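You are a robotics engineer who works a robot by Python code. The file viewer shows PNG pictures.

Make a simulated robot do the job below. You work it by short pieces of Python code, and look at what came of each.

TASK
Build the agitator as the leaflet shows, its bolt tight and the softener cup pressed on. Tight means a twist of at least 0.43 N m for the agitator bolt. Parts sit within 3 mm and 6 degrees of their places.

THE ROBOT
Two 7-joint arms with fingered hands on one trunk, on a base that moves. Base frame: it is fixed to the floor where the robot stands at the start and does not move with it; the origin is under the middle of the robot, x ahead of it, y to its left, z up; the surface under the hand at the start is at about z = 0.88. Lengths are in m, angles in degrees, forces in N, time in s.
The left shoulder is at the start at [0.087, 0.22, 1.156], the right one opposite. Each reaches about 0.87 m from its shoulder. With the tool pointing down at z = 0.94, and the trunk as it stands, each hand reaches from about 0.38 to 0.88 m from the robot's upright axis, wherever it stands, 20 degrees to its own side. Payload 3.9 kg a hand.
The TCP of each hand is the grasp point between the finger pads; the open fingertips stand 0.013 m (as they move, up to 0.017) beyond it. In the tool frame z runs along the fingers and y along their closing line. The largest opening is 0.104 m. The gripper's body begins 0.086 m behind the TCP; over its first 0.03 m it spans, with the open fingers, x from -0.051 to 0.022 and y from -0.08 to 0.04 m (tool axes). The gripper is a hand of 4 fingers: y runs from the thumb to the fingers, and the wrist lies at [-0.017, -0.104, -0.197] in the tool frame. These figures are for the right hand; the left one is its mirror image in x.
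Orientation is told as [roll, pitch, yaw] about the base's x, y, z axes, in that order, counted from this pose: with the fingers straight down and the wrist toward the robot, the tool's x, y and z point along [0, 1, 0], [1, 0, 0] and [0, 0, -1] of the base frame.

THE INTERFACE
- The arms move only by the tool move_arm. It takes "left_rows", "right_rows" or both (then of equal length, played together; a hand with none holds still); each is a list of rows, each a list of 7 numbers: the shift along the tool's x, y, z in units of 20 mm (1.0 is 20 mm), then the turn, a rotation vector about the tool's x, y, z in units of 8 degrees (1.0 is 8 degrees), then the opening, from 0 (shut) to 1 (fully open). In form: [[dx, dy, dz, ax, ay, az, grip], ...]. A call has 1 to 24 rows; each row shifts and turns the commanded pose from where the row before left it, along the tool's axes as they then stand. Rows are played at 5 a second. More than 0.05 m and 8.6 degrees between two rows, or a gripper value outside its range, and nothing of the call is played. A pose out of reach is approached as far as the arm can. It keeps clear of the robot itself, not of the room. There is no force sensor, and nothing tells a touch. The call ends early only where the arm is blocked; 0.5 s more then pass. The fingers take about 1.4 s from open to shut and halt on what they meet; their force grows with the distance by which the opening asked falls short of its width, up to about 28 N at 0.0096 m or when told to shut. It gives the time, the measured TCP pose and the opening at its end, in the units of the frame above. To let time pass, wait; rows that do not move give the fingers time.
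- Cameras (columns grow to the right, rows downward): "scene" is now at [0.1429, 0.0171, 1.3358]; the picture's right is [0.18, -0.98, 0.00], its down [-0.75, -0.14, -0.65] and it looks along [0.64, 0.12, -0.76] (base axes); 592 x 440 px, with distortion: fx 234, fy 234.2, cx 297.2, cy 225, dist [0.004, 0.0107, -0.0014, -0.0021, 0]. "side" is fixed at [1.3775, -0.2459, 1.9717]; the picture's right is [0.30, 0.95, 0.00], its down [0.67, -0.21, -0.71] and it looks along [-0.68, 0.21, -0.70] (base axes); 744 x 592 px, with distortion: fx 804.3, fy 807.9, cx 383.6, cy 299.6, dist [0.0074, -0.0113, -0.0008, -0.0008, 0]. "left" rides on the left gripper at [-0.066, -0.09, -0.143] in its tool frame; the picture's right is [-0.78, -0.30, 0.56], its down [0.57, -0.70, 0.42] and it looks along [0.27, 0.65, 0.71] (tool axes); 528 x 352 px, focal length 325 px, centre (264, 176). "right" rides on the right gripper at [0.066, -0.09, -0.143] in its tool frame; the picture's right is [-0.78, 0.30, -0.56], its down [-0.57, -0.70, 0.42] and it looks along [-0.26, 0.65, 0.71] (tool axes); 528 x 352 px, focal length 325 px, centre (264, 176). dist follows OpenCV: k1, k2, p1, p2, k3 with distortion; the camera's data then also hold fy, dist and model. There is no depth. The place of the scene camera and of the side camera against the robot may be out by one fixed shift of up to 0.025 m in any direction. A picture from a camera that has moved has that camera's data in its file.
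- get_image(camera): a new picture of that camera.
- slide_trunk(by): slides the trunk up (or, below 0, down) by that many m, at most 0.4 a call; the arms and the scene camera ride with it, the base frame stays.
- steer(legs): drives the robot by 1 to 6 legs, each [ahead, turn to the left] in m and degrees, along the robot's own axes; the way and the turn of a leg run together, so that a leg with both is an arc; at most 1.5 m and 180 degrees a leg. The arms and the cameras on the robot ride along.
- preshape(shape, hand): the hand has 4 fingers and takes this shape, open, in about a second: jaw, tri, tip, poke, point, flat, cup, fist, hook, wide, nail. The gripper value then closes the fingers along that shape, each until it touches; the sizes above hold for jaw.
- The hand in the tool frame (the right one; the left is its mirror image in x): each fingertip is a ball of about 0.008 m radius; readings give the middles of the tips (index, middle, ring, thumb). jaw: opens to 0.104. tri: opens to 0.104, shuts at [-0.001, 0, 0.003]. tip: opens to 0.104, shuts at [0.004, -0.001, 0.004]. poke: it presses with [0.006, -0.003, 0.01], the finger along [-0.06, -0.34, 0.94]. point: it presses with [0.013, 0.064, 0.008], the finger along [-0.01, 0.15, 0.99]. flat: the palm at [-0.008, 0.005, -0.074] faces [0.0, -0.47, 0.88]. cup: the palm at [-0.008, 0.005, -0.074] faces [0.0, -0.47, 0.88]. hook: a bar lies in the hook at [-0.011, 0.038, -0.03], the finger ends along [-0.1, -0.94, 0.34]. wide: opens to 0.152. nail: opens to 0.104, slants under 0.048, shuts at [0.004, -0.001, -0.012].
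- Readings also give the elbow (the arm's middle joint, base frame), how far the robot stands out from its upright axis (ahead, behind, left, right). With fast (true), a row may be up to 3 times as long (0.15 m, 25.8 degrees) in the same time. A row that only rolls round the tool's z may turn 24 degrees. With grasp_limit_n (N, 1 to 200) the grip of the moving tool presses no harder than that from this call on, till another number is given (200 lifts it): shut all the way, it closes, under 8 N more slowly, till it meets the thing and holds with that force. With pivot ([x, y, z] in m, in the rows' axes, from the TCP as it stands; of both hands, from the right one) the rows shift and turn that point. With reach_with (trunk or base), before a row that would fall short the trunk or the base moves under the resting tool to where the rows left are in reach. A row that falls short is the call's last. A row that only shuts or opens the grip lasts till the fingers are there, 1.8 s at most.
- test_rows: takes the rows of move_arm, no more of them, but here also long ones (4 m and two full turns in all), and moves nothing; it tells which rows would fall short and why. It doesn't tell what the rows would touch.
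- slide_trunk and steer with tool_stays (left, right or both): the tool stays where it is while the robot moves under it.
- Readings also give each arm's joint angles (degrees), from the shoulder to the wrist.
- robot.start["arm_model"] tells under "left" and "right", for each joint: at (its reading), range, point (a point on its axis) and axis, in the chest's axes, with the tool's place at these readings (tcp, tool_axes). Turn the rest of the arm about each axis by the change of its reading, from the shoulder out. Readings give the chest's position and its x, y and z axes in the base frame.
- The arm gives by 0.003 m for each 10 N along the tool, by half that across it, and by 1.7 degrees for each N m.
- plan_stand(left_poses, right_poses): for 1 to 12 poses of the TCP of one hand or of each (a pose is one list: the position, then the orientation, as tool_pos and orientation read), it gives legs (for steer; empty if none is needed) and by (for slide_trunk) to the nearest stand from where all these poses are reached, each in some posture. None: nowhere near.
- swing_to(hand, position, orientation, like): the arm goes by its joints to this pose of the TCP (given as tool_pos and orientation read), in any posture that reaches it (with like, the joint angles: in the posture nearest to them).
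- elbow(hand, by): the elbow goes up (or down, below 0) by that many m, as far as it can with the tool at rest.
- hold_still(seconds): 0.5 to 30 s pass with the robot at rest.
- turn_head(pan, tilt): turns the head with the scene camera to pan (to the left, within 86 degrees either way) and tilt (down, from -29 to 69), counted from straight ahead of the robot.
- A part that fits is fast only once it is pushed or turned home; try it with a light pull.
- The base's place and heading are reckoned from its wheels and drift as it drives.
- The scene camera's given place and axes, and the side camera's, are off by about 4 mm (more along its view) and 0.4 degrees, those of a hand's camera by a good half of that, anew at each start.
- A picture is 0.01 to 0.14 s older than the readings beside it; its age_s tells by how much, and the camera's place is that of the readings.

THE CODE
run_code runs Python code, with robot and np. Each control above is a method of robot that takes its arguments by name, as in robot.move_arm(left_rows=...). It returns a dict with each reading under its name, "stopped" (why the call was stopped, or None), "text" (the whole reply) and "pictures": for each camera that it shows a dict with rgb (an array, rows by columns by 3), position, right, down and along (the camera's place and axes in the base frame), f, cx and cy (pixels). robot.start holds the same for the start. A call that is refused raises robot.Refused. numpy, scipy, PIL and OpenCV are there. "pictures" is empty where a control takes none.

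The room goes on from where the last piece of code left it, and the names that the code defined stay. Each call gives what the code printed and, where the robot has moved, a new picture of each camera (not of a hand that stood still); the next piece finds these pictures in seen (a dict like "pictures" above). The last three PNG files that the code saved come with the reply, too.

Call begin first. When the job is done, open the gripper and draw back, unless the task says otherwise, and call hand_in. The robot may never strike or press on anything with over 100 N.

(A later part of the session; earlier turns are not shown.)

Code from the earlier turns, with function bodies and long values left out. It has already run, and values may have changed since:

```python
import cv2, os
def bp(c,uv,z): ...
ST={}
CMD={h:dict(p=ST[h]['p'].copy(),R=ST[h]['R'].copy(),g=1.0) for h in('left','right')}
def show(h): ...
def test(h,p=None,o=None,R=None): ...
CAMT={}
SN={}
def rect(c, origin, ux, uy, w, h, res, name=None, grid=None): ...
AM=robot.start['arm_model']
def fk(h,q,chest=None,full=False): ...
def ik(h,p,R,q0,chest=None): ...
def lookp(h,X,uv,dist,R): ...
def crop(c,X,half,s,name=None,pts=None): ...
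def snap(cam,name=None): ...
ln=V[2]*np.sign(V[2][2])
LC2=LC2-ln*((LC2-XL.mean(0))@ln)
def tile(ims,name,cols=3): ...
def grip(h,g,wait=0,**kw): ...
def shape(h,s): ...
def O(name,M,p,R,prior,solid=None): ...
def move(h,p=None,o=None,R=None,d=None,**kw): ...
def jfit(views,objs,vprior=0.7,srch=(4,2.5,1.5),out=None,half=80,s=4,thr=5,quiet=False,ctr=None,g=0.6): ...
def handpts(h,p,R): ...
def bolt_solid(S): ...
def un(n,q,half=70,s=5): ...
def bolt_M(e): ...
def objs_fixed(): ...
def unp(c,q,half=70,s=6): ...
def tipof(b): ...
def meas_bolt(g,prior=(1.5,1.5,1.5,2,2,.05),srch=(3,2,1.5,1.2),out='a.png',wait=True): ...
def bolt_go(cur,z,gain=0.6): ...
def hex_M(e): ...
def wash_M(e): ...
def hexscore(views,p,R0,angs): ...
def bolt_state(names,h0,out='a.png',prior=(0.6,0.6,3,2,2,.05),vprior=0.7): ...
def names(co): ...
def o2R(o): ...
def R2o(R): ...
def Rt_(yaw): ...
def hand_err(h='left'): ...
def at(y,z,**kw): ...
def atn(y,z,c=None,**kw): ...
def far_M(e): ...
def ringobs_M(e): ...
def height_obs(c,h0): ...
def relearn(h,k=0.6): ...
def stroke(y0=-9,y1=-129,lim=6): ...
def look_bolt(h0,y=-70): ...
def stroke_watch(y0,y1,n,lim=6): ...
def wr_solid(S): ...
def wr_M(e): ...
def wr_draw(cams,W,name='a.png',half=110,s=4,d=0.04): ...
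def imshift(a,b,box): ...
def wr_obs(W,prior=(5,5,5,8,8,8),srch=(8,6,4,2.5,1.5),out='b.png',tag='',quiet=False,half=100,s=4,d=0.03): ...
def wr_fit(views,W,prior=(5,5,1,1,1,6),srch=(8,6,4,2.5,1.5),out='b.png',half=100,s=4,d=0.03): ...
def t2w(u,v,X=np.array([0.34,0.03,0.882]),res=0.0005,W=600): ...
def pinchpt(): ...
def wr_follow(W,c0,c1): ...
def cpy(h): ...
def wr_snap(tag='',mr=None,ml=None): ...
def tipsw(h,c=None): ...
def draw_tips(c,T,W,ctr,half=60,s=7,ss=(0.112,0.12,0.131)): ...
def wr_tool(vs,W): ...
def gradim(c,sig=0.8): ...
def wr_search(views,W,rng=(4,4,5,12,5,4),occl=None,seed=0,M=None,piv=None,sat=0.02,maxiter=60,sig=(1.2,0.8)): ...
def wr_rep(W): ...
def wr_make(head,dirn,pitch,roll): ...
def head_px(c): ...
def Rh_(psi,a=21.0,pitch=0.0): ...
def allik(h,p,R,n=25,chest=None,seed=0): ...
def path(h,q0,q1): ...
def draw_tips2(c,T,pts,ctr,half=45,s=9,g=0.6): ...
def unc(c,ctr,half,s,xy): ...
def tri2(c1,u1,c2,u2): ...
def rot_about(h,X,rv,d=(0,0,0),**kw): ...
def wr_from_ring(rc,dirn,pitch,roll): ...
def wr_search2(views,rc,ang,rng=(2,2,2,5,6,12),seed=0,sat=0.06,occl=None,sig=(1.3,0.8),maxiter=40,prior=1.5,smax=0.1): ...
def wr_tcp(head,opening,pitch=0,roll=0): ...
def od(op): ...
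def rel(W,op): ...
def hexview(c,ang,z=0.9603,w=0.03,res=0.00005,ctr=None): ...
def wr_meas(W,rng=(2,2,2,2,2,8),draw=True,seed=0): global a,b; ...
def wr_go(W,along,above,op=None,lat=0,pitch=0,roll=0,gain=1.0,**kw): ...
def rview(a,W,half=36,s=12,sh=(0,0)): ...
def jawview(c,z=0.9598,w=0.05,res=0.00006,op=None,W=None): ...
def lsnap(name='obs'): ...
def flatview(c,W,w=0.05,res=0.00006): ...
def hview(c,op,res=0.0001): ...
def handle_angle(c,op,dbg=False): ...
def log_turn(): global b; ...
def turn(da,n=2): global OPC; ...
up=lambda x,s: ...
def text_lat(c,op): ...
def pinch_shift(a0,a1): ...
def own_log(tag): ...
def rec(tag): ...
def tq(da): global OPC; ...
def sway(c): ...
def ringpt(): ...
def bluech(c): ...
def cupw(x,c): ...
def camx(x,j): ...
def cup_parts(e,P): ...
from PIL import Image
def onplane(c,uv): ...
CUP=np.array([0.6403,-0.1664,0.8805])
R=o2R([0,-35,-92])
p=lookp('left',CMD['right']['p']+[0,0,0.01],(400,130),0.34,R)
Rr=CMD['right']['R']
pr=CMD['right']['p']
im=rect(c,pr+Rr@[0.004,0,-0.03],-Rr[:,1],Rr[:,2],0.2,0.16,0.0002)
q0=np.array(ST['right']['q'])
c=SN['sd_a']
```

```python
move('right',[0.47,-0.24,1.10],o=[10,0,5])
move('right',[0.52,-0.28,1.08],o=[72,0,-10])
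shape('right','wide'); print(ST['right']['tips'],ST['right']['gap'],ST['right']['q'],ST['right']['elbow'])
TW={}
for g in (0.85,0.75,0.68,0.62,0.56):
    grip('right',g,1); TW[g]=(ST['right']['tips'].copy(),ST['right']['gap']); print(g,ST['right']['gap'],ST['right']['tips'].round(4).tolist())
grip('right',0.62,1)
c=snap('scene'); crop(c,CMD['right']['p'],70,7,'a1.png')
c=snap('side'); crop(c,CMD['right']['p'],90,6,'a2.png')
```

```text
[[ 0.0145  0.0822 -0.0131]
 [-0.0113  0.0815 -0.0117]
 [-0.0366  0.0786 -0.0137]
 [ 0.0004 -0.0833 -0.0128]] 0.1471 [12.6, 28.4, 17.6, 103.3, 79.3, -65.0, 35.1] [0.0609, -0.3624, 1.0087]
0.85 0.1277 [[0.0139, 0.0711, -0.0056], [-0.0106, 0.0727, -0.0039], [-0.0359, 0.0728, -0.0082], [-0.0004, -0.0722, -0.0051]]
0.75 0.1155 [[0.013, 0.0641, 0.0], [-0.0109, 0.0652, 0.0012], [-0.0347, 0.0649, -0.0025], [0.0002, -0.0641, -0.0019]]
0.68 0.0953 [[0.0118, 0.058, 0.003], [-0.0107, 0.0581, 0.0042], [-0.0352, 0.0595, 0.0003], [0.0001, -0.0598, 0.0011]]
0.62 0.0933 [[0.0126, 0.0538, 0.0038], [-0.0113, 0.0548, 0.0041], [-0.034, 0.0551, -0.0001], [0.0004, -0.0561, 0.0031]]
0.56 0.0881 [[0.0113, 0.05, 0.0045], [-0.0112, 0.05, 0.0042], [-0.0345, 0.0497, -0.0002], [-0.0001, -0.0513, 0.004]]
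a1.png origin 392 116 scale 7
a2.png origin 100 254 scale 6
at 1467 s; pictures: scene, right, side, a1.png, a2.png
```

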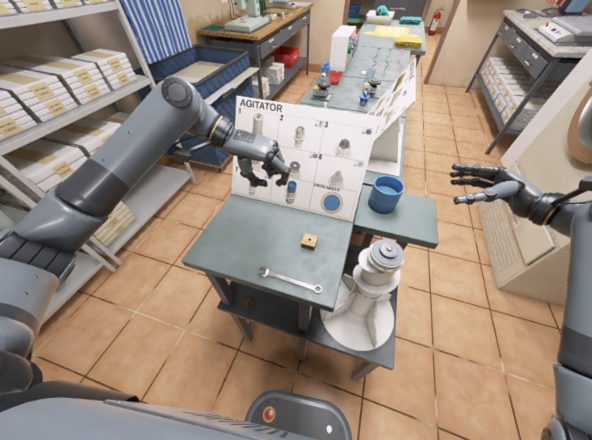

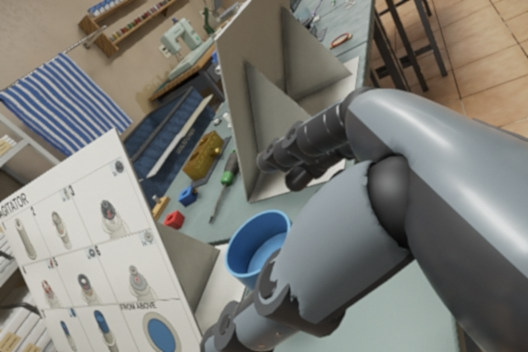

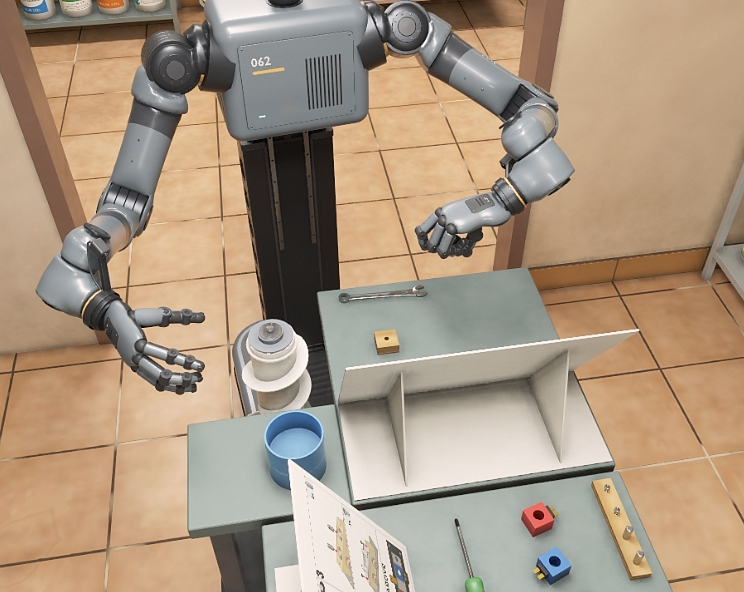

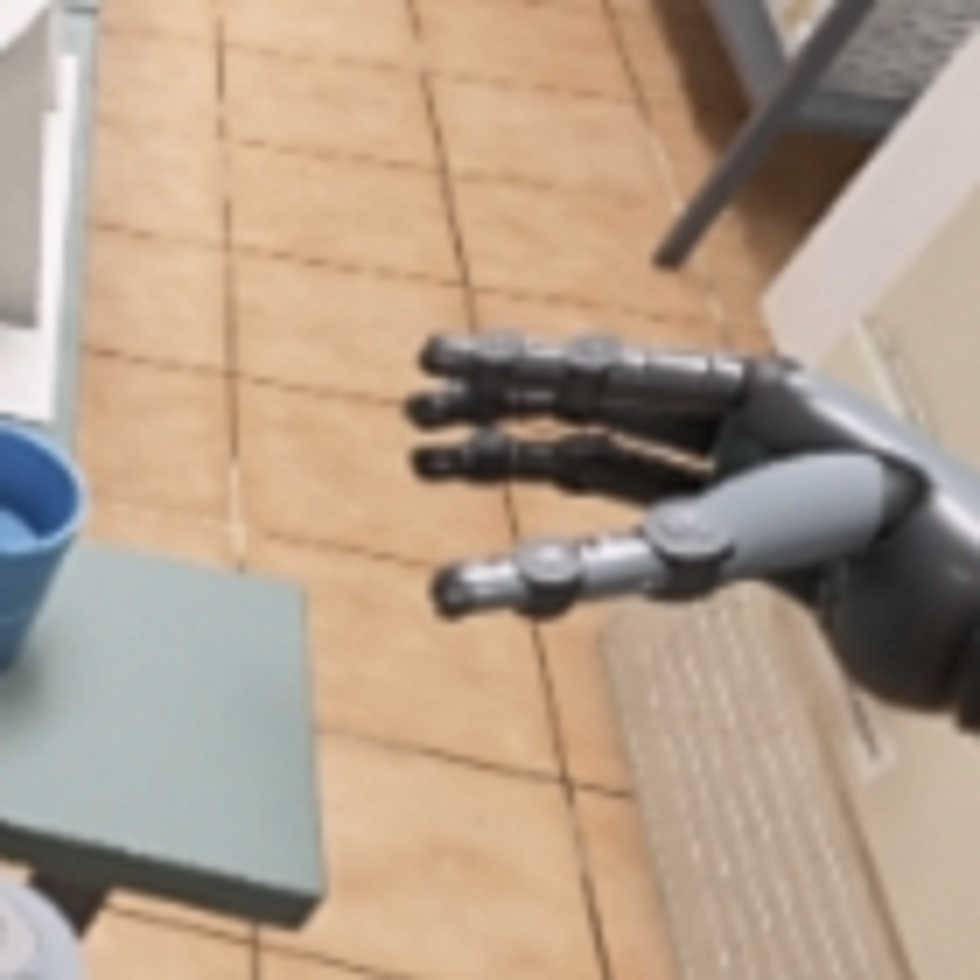

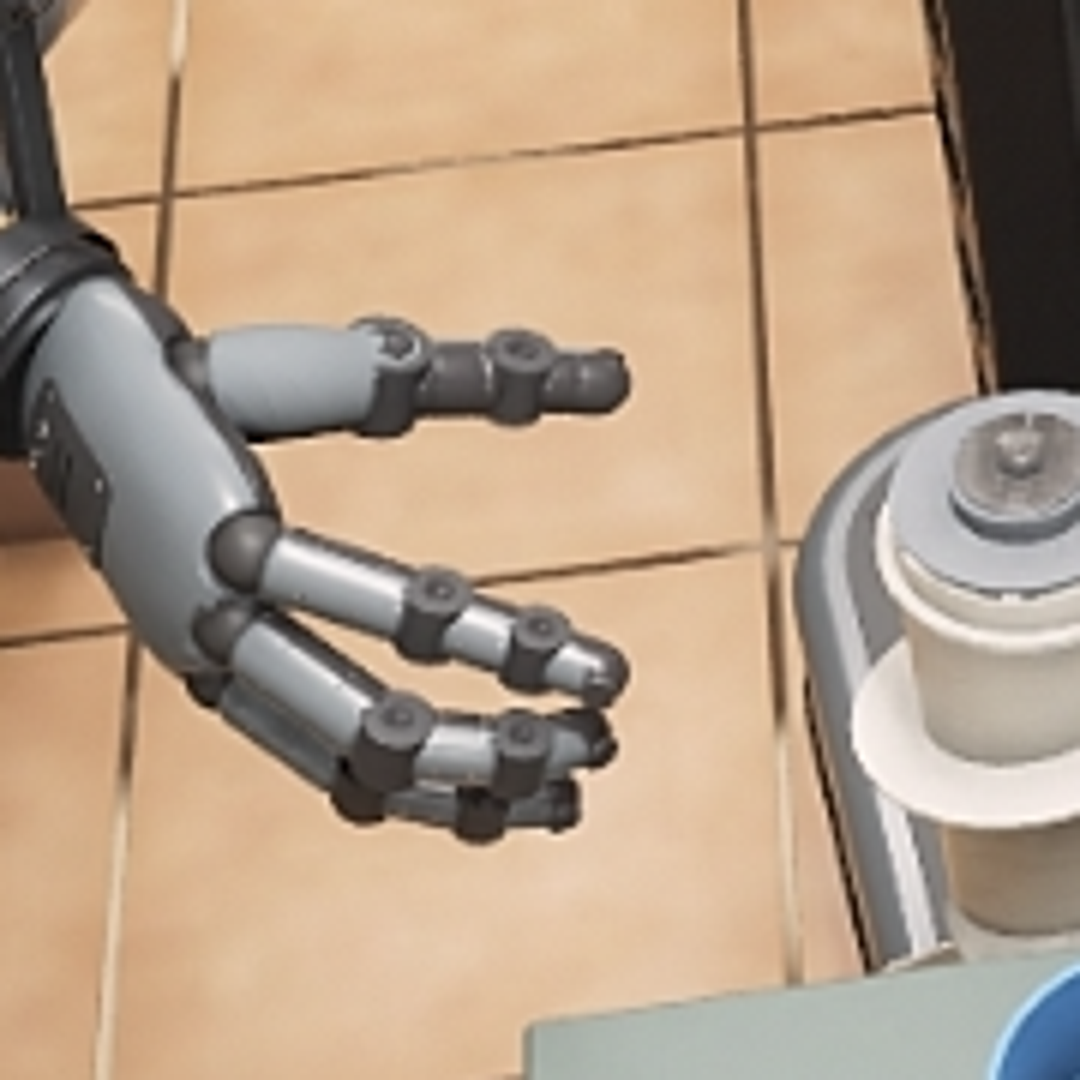

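```python
grip('right',0.85,1)
RG=o2R([72,0,-10]); ah=RG[:,2].copy(); ah[2]=0; ah/=np.linalg.norm(ah); print(ah,RG[:,1])
PG=np.array([CUP[0],CUP[1],0.937])+0.003*ah
move('right',PG-0.11*ah+[0,0,0.08],R=RG)
robot.hold_still(seconds=0.5); snap('right','cg0')
move('right',PG-0.10*ah+[0,0,0.015],R=RG)
robot.hold_still(seconds=0.5); snap('right','cg1')
CP=(0.0455,0.0426,0.0852,0.0439,0.0455)
cupM=lambda e: cup_parts(e,CP)
ims=[]
for n in('cg0','cg1'):
    c=SN[n]; ims.append(crop(c,CUP+[0,0,0.05],110,4,pts=CUP+cupM(np.array(c['position'])-CUP)[0]))
tile(ims,'a1.png'); show('right')
```

```text
[0.1736 0.9848 0.    ] [ 0.9848 -0.1736  0.    ]
right p [ 0.6228 -0.2637  0.9508] o [ 72.    0.1 -10.1] gap 0.1299 q [31.4, 23.4, 12.9, 60.8, 83.7, -58.0, 6.5] elb [0.152, -0.3284, 1.0443] t 1470.8
at 1471 s; pictures: scene, right, side, a1.png
```

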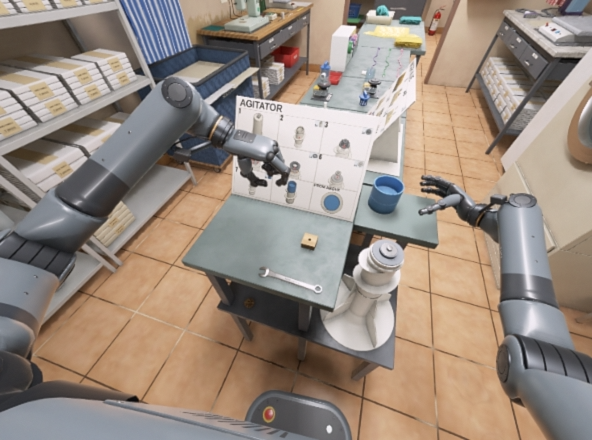

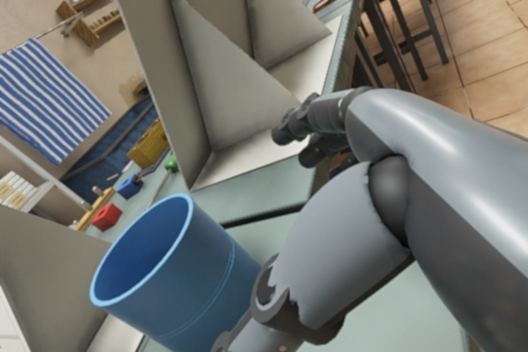

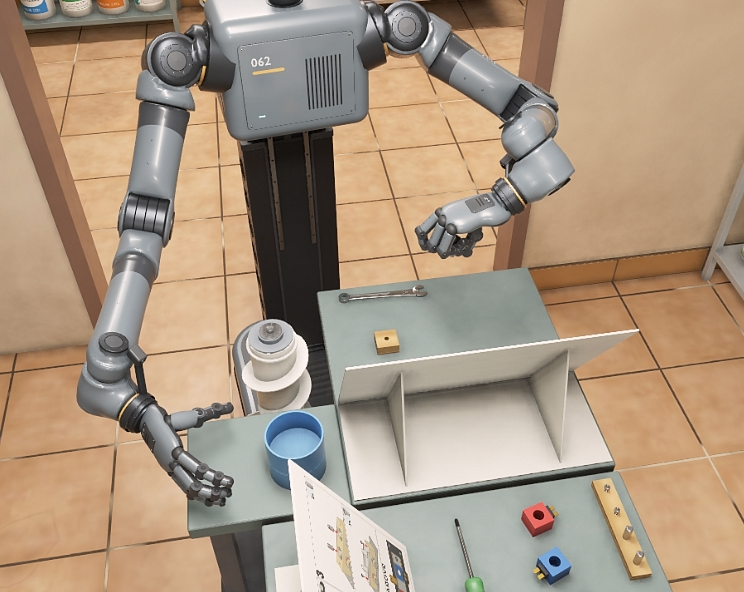

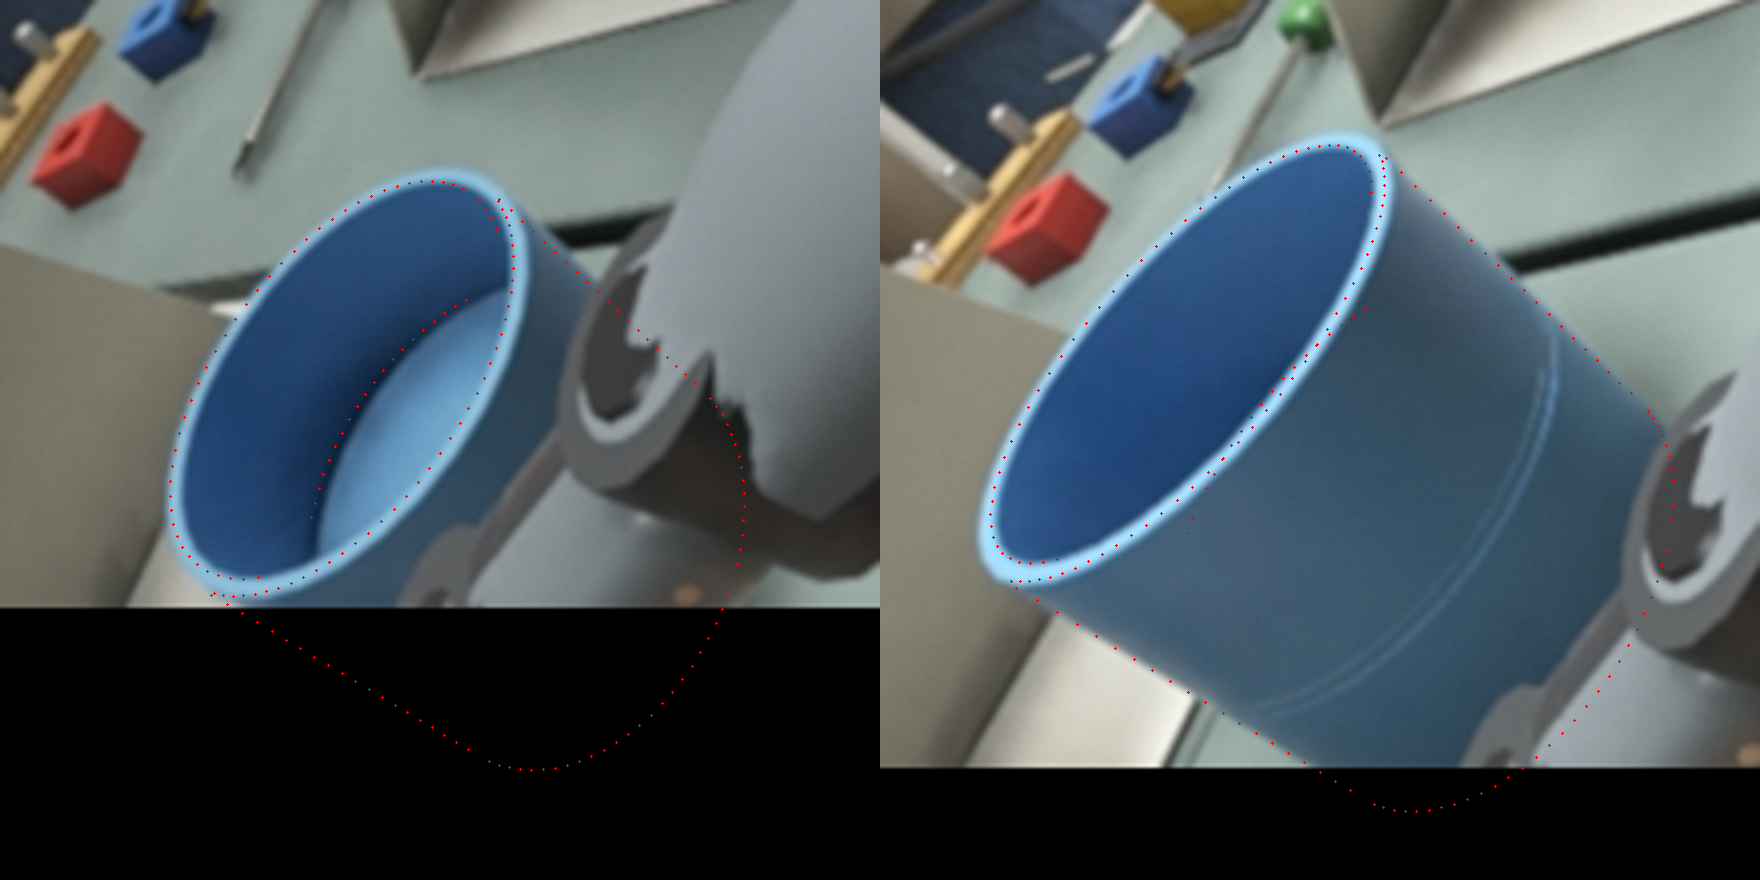

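```python
move('right',PG-0.06*ah+[0,0,0.0],R=RG,step=0.015)
move('right',PG,R=RG,step=0.012)
robot.hold_still(seconds=0.5); c=snap('right','cg2'); show('right')
crop(c,CUP+[0,0,0.07],150,3,'a1.png',pts=CUP+cupM(np.array(c['position'])-CUP)[0])
c=snap('side','sg2'); a=crop(c,CUP+[0,0,0.05],80,5); c=snap('scene','sc2'); b=crop(c,CUP+[0,0,0.05],50,8); tile([a,b],'a2.png')
```

```text
right p [ 0.6418 -0.1639  0.9387] o [ 72.    0.2 -10.1] gap 0.1299 q [32.3, 15.0, 6.7, 63.3, 76.4, -49.1, 11.0] elb [0.1563, -0.2852, 1.0277] t 1473.9
a1.png origin 98 74 scale 3
at 1474 s; pictures: scene, right, side, a1.png, a2.png
```

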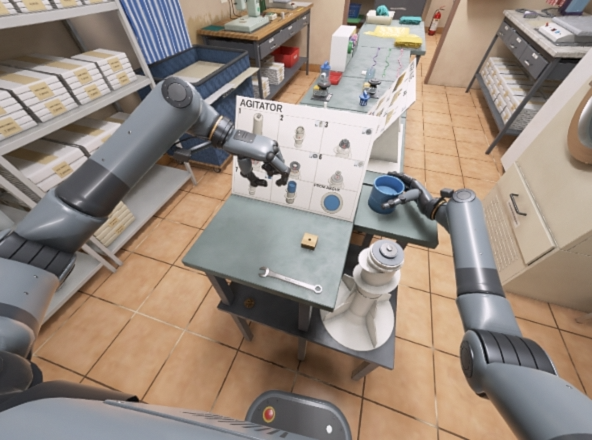

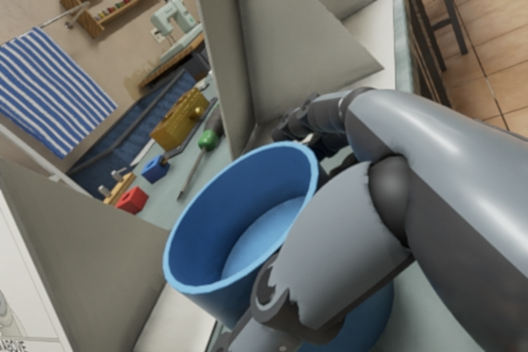

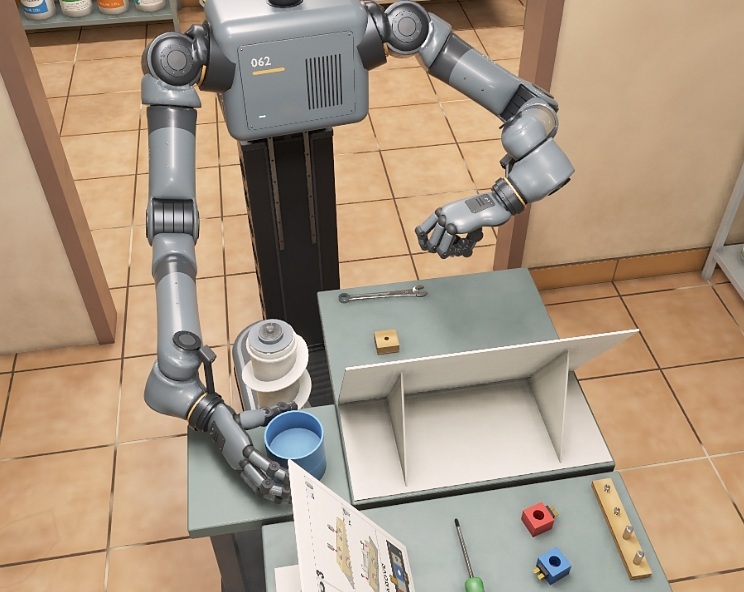

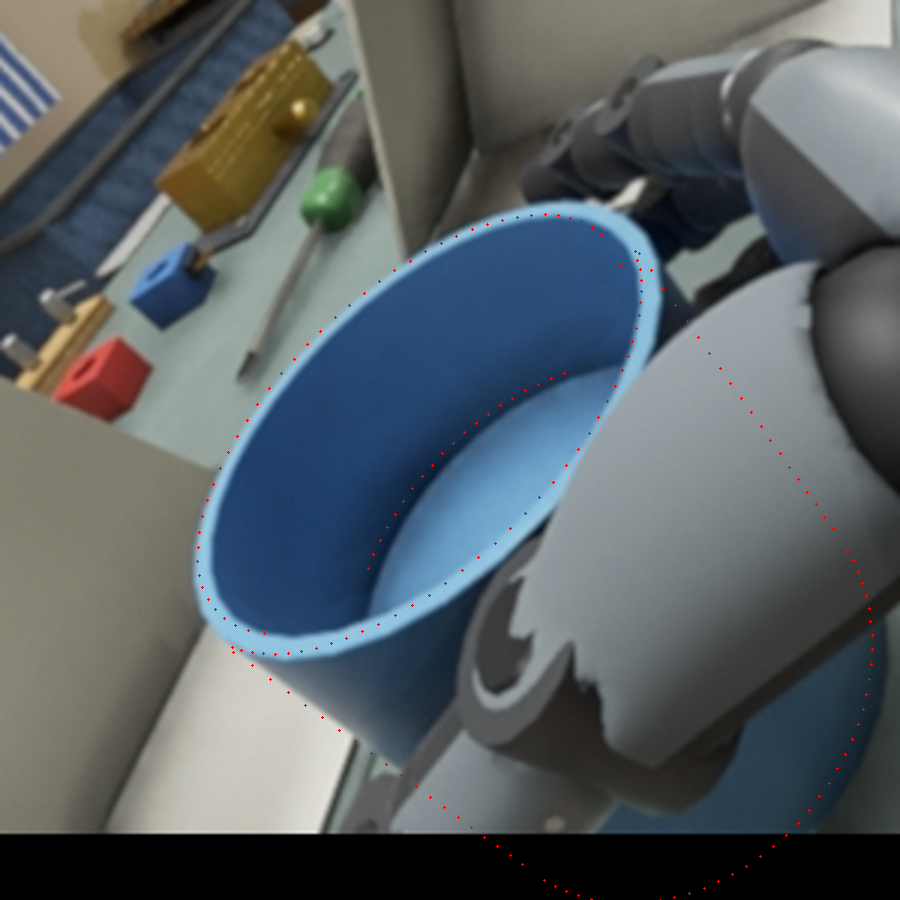

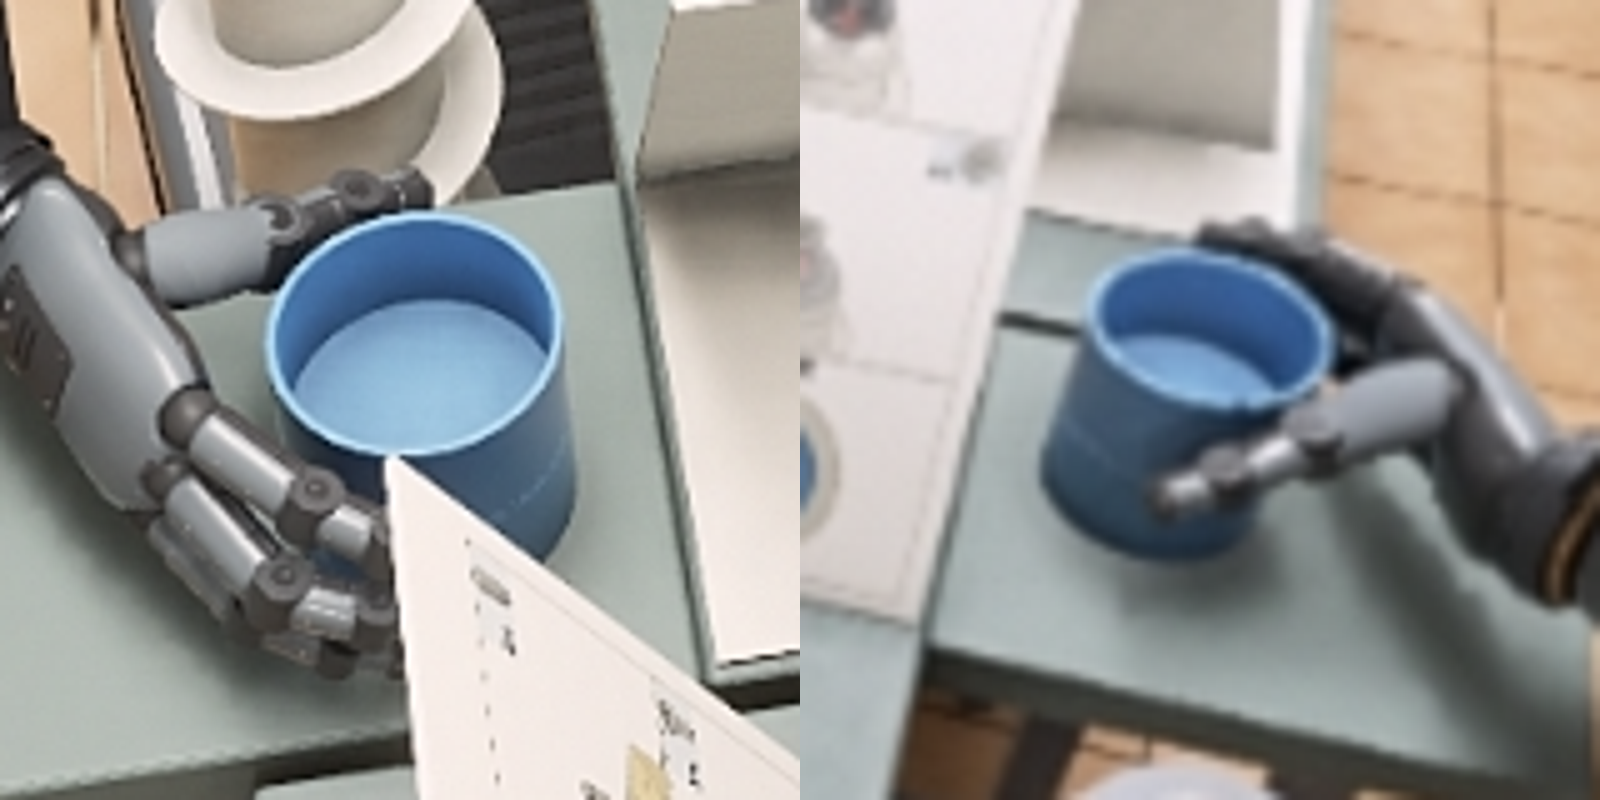

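```python
grip('right',0.72,1,grasp_limit_n=6)
print(ST['right']['gap'],ST['right']['tips'].round(4).tolist())
grip('right',0.45,3,grasp_limit_n=6)
print(ST['right']['gap'],ST['right']['tips'].round(4).tolist())
c=snap('right','cg3'); show('right')
tile([crop(SN[n],(260,230),150,3,pts=CUP+cupM(np.array(SN[n]['position'])-CUP)[0]) for n in('cg2','cg3')],'a1.png')
c=snap('side','sg3'); a=crop(c,CUP+[0,0,0.05],80,5); c=snap('scene','sc3'); b=crop(c,CUP+[0,0,0.05],50,8); tile([a,b],'a2.png')
```

```text
0.1095 [[0.0127, 0.0614, 0.0017], [-0.0111, 0.0624, 0.0019], [-0.0358, 0.0618, -0.0017], [0.0002, -0.0629, 0.0002]]
0.0899 [[0.0126, 0.0526, 0.0054], [-0.0109, 0.0514, 0.0041], [-0.0335, 0.0482, 0.0004], [0.0001, -0.0607, 0.0018]]
right p [ 0.642  -0.164   0.9385] o [ 72.    0.1 -10.2] gap 0.0899 q [32.3, 15.0, 6.7, 63.2, 76.4, -49.0, 11.0] elb [0.1563, -0.2852, 1.0277] t 1477.2
at 1477 s; pictures: scene, right, side, a1.png, a2.png
```

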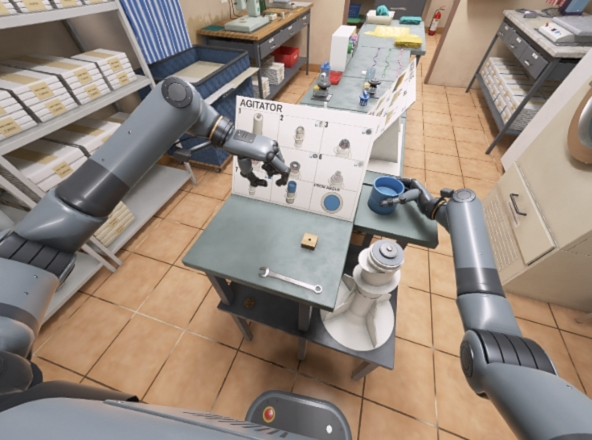

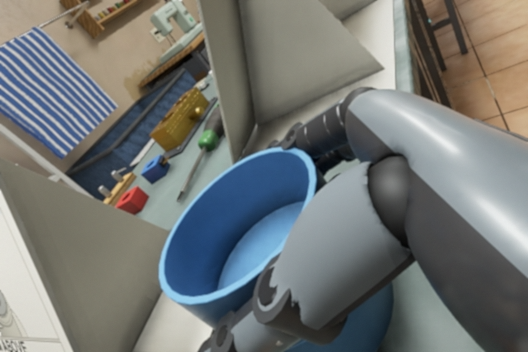

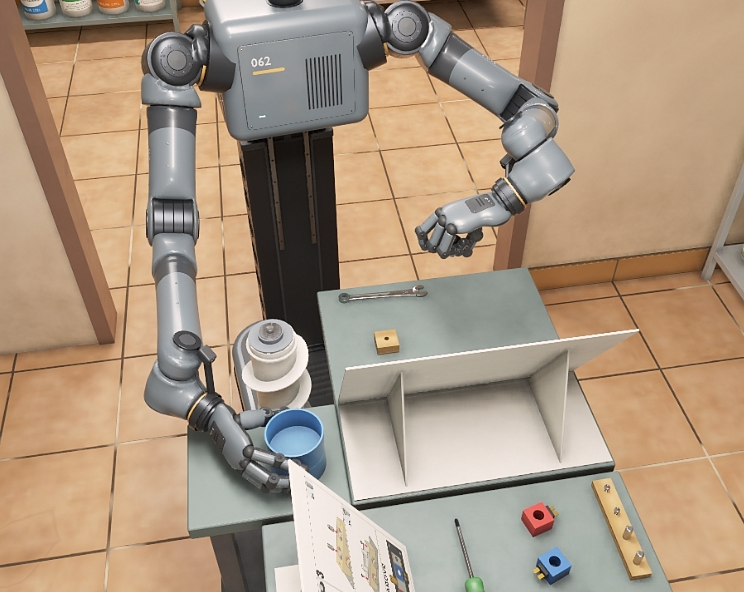

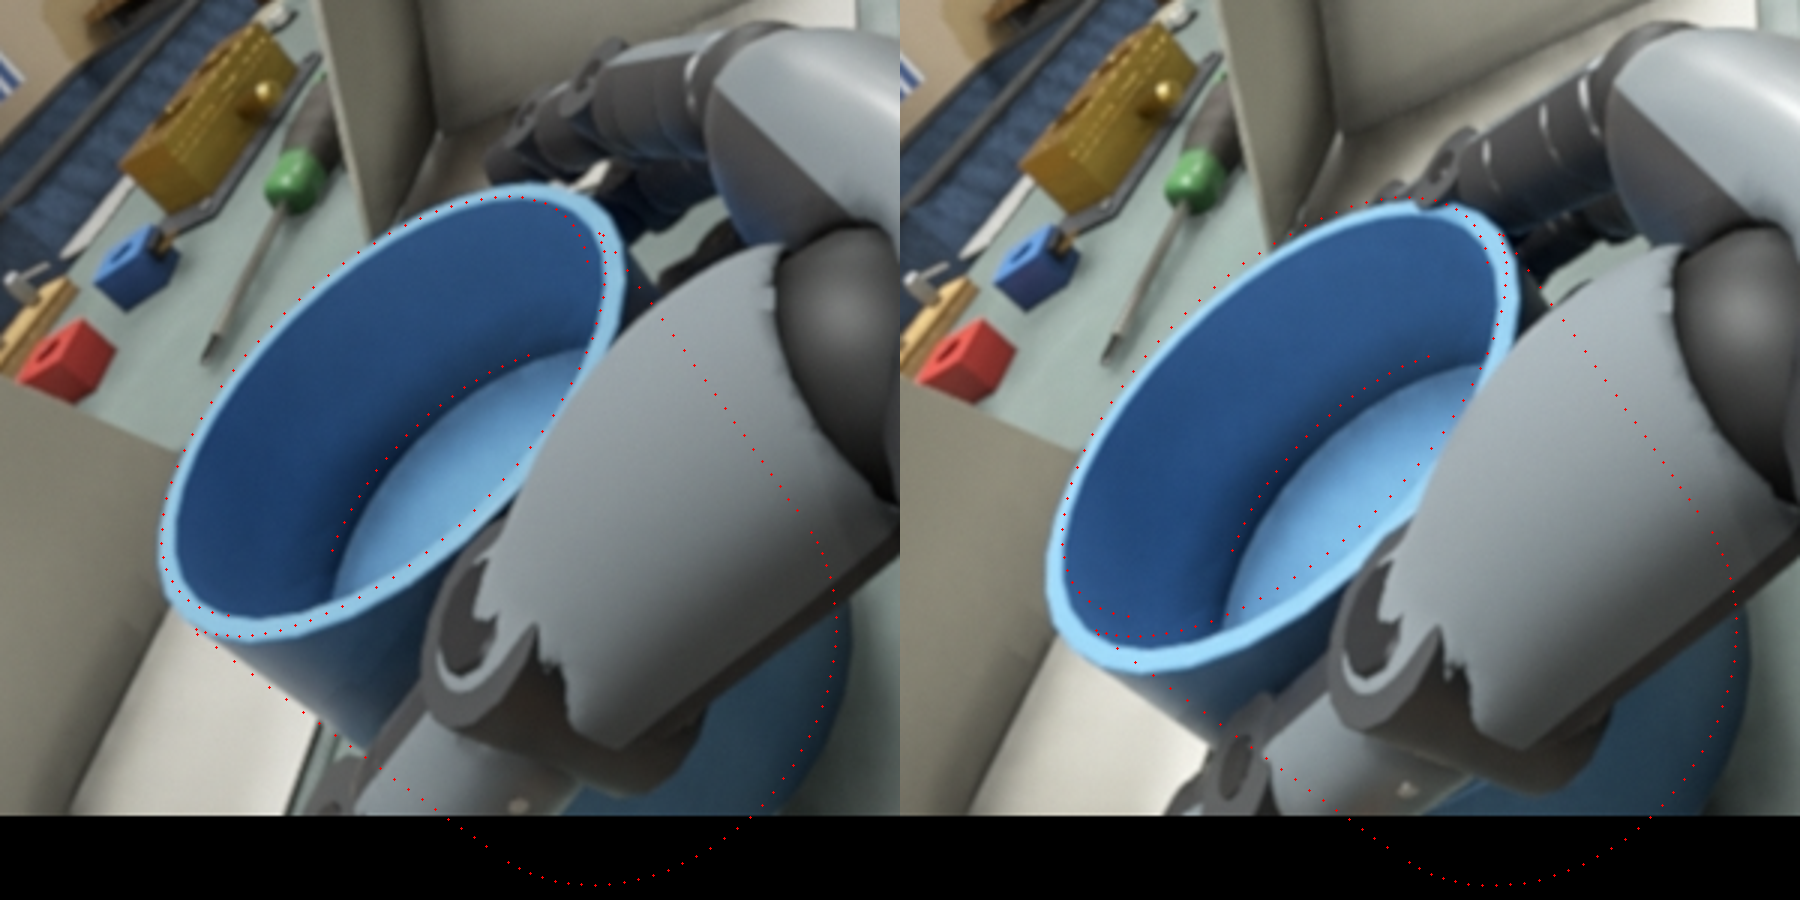

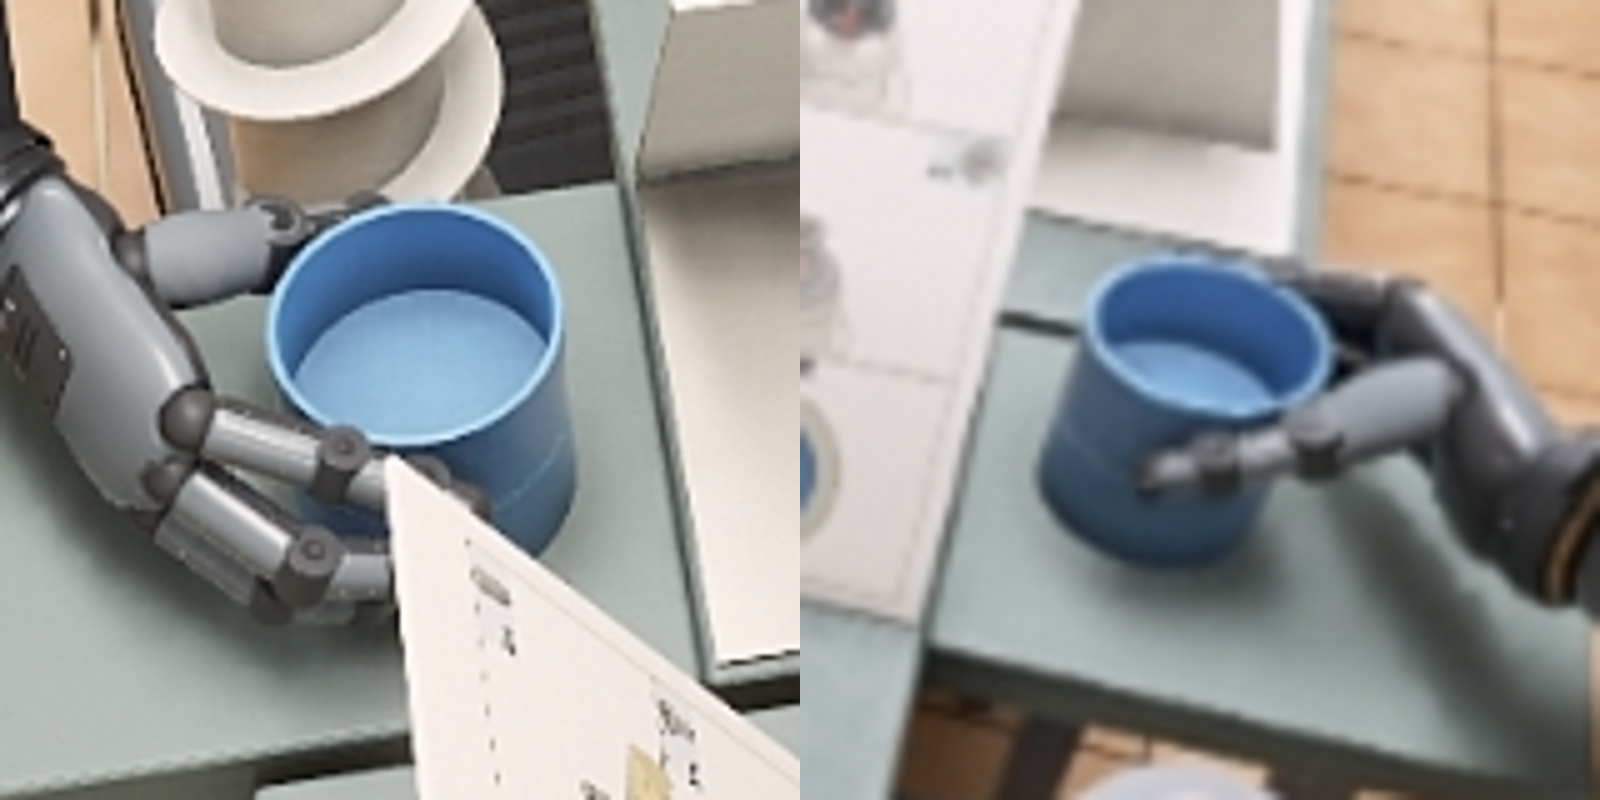

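```python
def bluemask(c,dil=4):
    im=cv2.GaussianBlur(c['rgb'].astype(np.float32),(0,0),0.7); r,g,b=im[...,0],im[...,1],im[...,2]
    m=((b-r)>0.22*b+6)&(b>=g*0.98)
    m=cv2.morphologyEx(m.astype(np.uint8),cv2.MORPH_OPEN,np.ones((3,3),np.uint8))
    return ~cv2.dilate(m,np.ones((2*dil+1,2*dil+1),np.uint8)).astype(bool)
def cupM2(e):
    ro,ri,h,zf,rb=CP; az=np.arctan2(e[1],e[0]); d=np.hypot(e[0],e[1]); ph=np.arccos(min(1,ro/d)); out=[]
    def arc(r,z,a0,a1,n):
        a=np.linspace(a0,a1,n);return np.c_[r*np.cos(a),r*np.sin(a),np.full(n,z)],np.c_[-np.sin(a),np.cos(a),0*a]
    if e[2]>h+0.02:
        out.append(arc(ro,h,az-ph*0.9,az+ph*0.9,40)); out.append(arc(ri,h,az+1.0,az+2*np.pi-1.0,48))
    out.append(arc(ro,0,az-ph*0.95,az+ph*0.95,50))
    for s in (1,-1):
        a=az+s*ph; z=np.linspace(0.004,h-0.004,24); out.append((np.c_[ro*np.cos(a)+0*z,ro*np.sin(a)+0*z,z],np.tile([0,0,1.],(24,1))))
    return np.vstack([o_[0] for o_ in out]),np.vstack([o_[1] for o_ in out])
def inhand(c,guess,out=None,srch=(8,4,2.5,1.5)):
    # cup pose in tool frame from right camera
    if c.get('mask') is None: c['mask']=bluemask(c)
    Rt=c['mR'] ; pt=np.array(c['position'])-Rt@CAMT['right']['p']
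    p0=pt+Rt@guess[0];R0_=Rt@guess[1]
    (pp,RR),=jfit([c],[O('cup',cupM2,p0,R0_,[8,8,8,5,5,5])],vprior=0.01,srch=srch,out=out,half=150,s=3,quiet=True,ctr=p0+R0_@[0,0,0.06])
    return (Rt.T@(pp-pt),Rt.T@RR),(pp,RR)
c=SN['cg2']; Rt=c['mR']; pt=np.array(c['position'])-Rt@CAMT['right']['p']
G0=(Rt.T@(CUP-pt),Rt.T)
def rep(G,W): print('hand: mid',((G[0]+G[1]@[0,0,0.056])*1000).round(1),'axis',G[1][:,2].round(4),'| world bottom',W[0].round(4),'axis',W[1][:,2].round(4))
G2,W=inhand(SN['cg2'],G0);rep(G2,W)
G3,W=inhand(SN['cg3'],(G2[0]+[0,-0.004,0],G2[1]));rep(G3,W)
grip('right',0.3,2,grasp_limit_n=14); print(ST['right']['gap'],ST['right']['tips'].round(4).tolist())
G4,W=inhand(snap('right','cg4'),G3);rep(G4,W)
move('right',d=[0,0,0.008],n=3,learn=False)
G5,W=inhand(snap('right','cg5'),G4);rep(G5,W)
robot.hold_still(seconds=4)
G6,W=inhand(snap('right','cg6'),G5,out='a1.png');rep(G6,W)
```

```text
hand: mid [-3.1 -0.7 -4.2] axis [ 0.9505 -0.0003 -0.3109] | world bottom [ 0.6397 -0.1688  0.8791] axis [0.0024 0.0004 1.    ]
hand: mid [-3.2 -4.9 -4. ] axis [ 0.9502 -0.001  -0.3117] | world bottom [ 0.6356 -0.1677  0.879 ] axis [0.0019 0.     1.    ]
0.0883 [[0.0126, 0.0526, 0.0054], [-0.0111, 0.0479, 0.0039], [-0.0345, 0.0459, 0.0013], [0.0001, -0.0596, 0.0008]]
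hand: mid [-3.2 -4.3 -3.5] axis [ 0.9503 -0.0032 -0.3115] | world bottom [ 0.6361 -0.1676  0.8789] axis [0.0017 0.0003 1.    ]
hand: mid [-3.4 -4.7 -4.4] axis [ 0.9518 -0.0106 -0.3066] | world bottom [ 0.6356 -0.1682  0.8864] axis [-0.0069  0.0067  1.    ]
hand: mid [-3.3 -3.6 -4.1] axis [ 0.9524 -0.0071 -0.3047] | world bottom [ 0.6366 -0.1681  0.8864] axis [-0.0037  0.0076  1.    ]
at 1483 s; pictures: scene, right, side, a1.png
```

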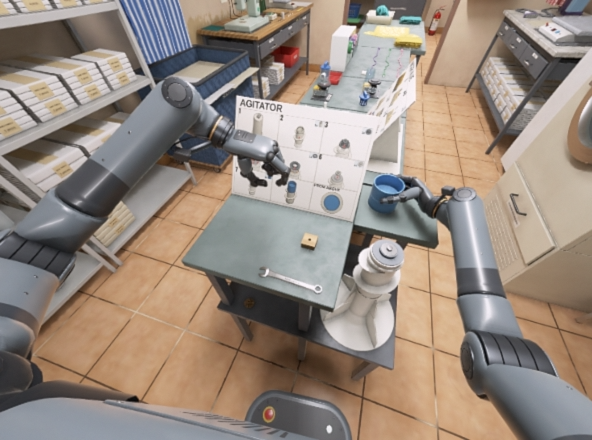

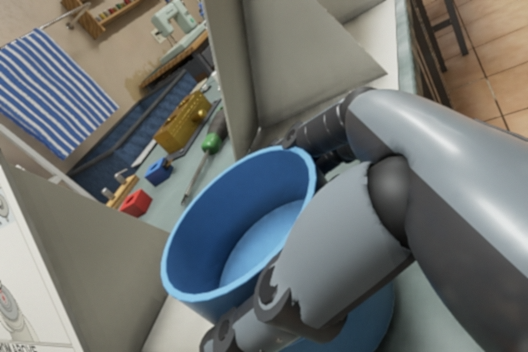

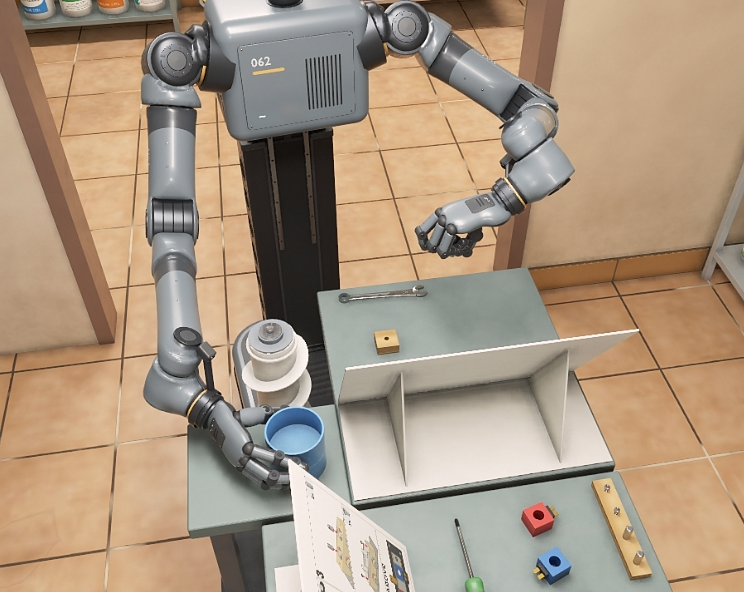

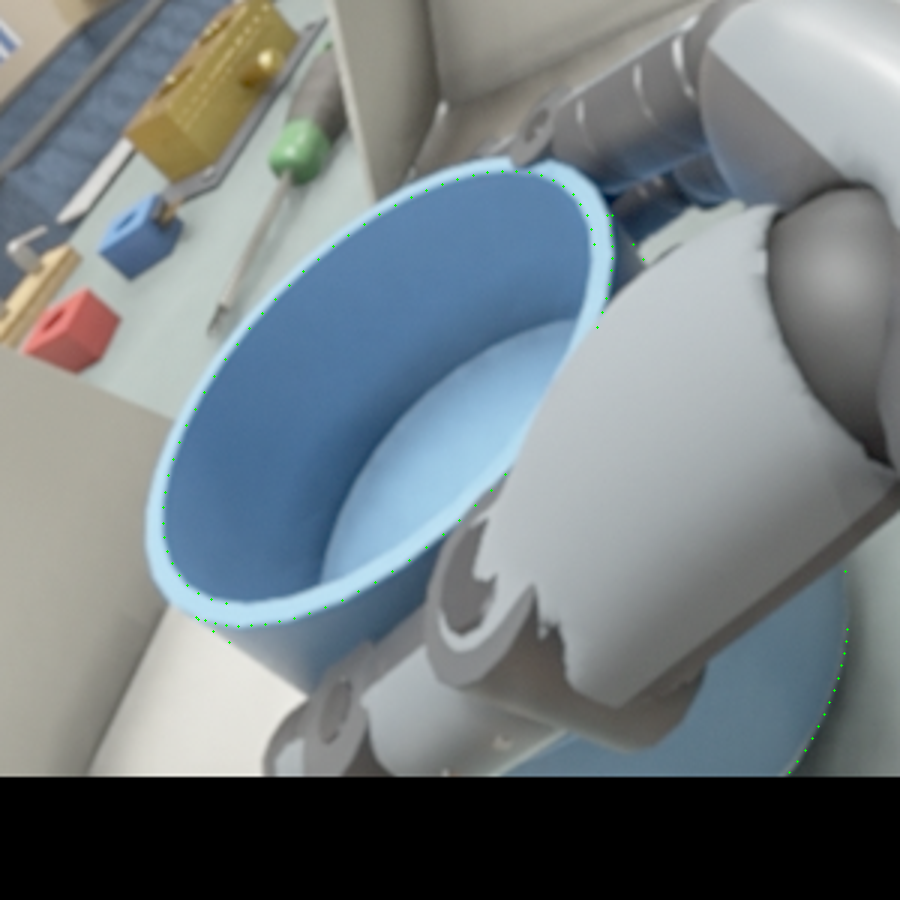

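```python
move('right',d=[-0.02,-0.015,0.10],step=0.012,learn=False)
G7,W=inhand(snap('right','cg7'),G6);rep(G7,W); print(ST['right']['gap'],ST['right']['tips'].round(4).tolist())
XT=np.array([0.4033,-0.1575,0.94])
for o,uv,d in [([0,-30,-85],(410,130),0.28),([0,-35,-85],(410,130),0.28),([0,-35,-75],(410,130),0.28),([0,-35,-45],(410,130),0.28),([0,-35,-30],(410,130),0.28)]:
    R=o2R(o);p=lookp('left',XT,uv,d,R);H=handpts('left',p,R);cam_=p+R@CAMT['left']['p'];v=cam_-XT
    print(o,'tcp',p.round(3),'cam',cam_.round(3),'el',np.degrees(np.arctan2(v[2],np.hypot(*v[:2]))).round(0),'az',np.degrees(np.arctan2(v[1],v[0])).round(0),'leaf',((H-LC2)@ln).min().round(3),'low',H[:,2].min().round(3),'axis d',np.linalg.norm(H[:,:2]-XT[:2],axis=1).min().round(3),test('left',p,R=R)[:25])
```

```text
hand: mid [-3.3 -3.2 -3.4] axis [ 0.9509 -0.0068 -0.3094] | world bottom [ 0.617  -0.1822  0.9869] axis [-0.0041  0.0026  1.    ]
0.0876 [[0.0126, 0.0546, 0.0043], [-0.0111, 0.0479, 0.0039], [-0.034, 0.0468, 0.0014], [0.0, -0.0561, 0.0025]]
[0, -30, -85] tcp [ 0.498 -0.047  0.979] cam [0.423 0.095 1.06 ] el 25.0 az 86.0 leaf 0.026 low 0.943 axis d 0.095 every row is in reach
lef
[0, -35, -85] tcp [ 0.498 -0.044  0.97 ] cam [0.422 0.104 1.038] el 20.0 az 86.0 leaf 0.02 low 0.931 axis d 0.098 every row is in reach
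lef
[0, -35, -75] tcp [ 0.477 -0.029  0.97 ] cam [0.376 0.104 1.038] el 20.0 az 96.0 leaf 0.047 low 0.931 axis d 0.098 every row is in reach
lef
[0, -35, -45] tcp [ 0.403 -0.009  0.97 ] cam [0.249 0.055 1.038] el 20.0 az 126.0 leaf 0.111 low 0.931 axis d 0.098 every row is in reach
lef
[0, -35, -30] tcp [ 0.364 -0.015  0.97 ] cam [0.2   0.008 1.038] el 20.0 az 141.0 leaf 0.148 low 0.931 axis d 0.098 every row is in reach
lef
at 1485 s; pictures: scene, right, side
```

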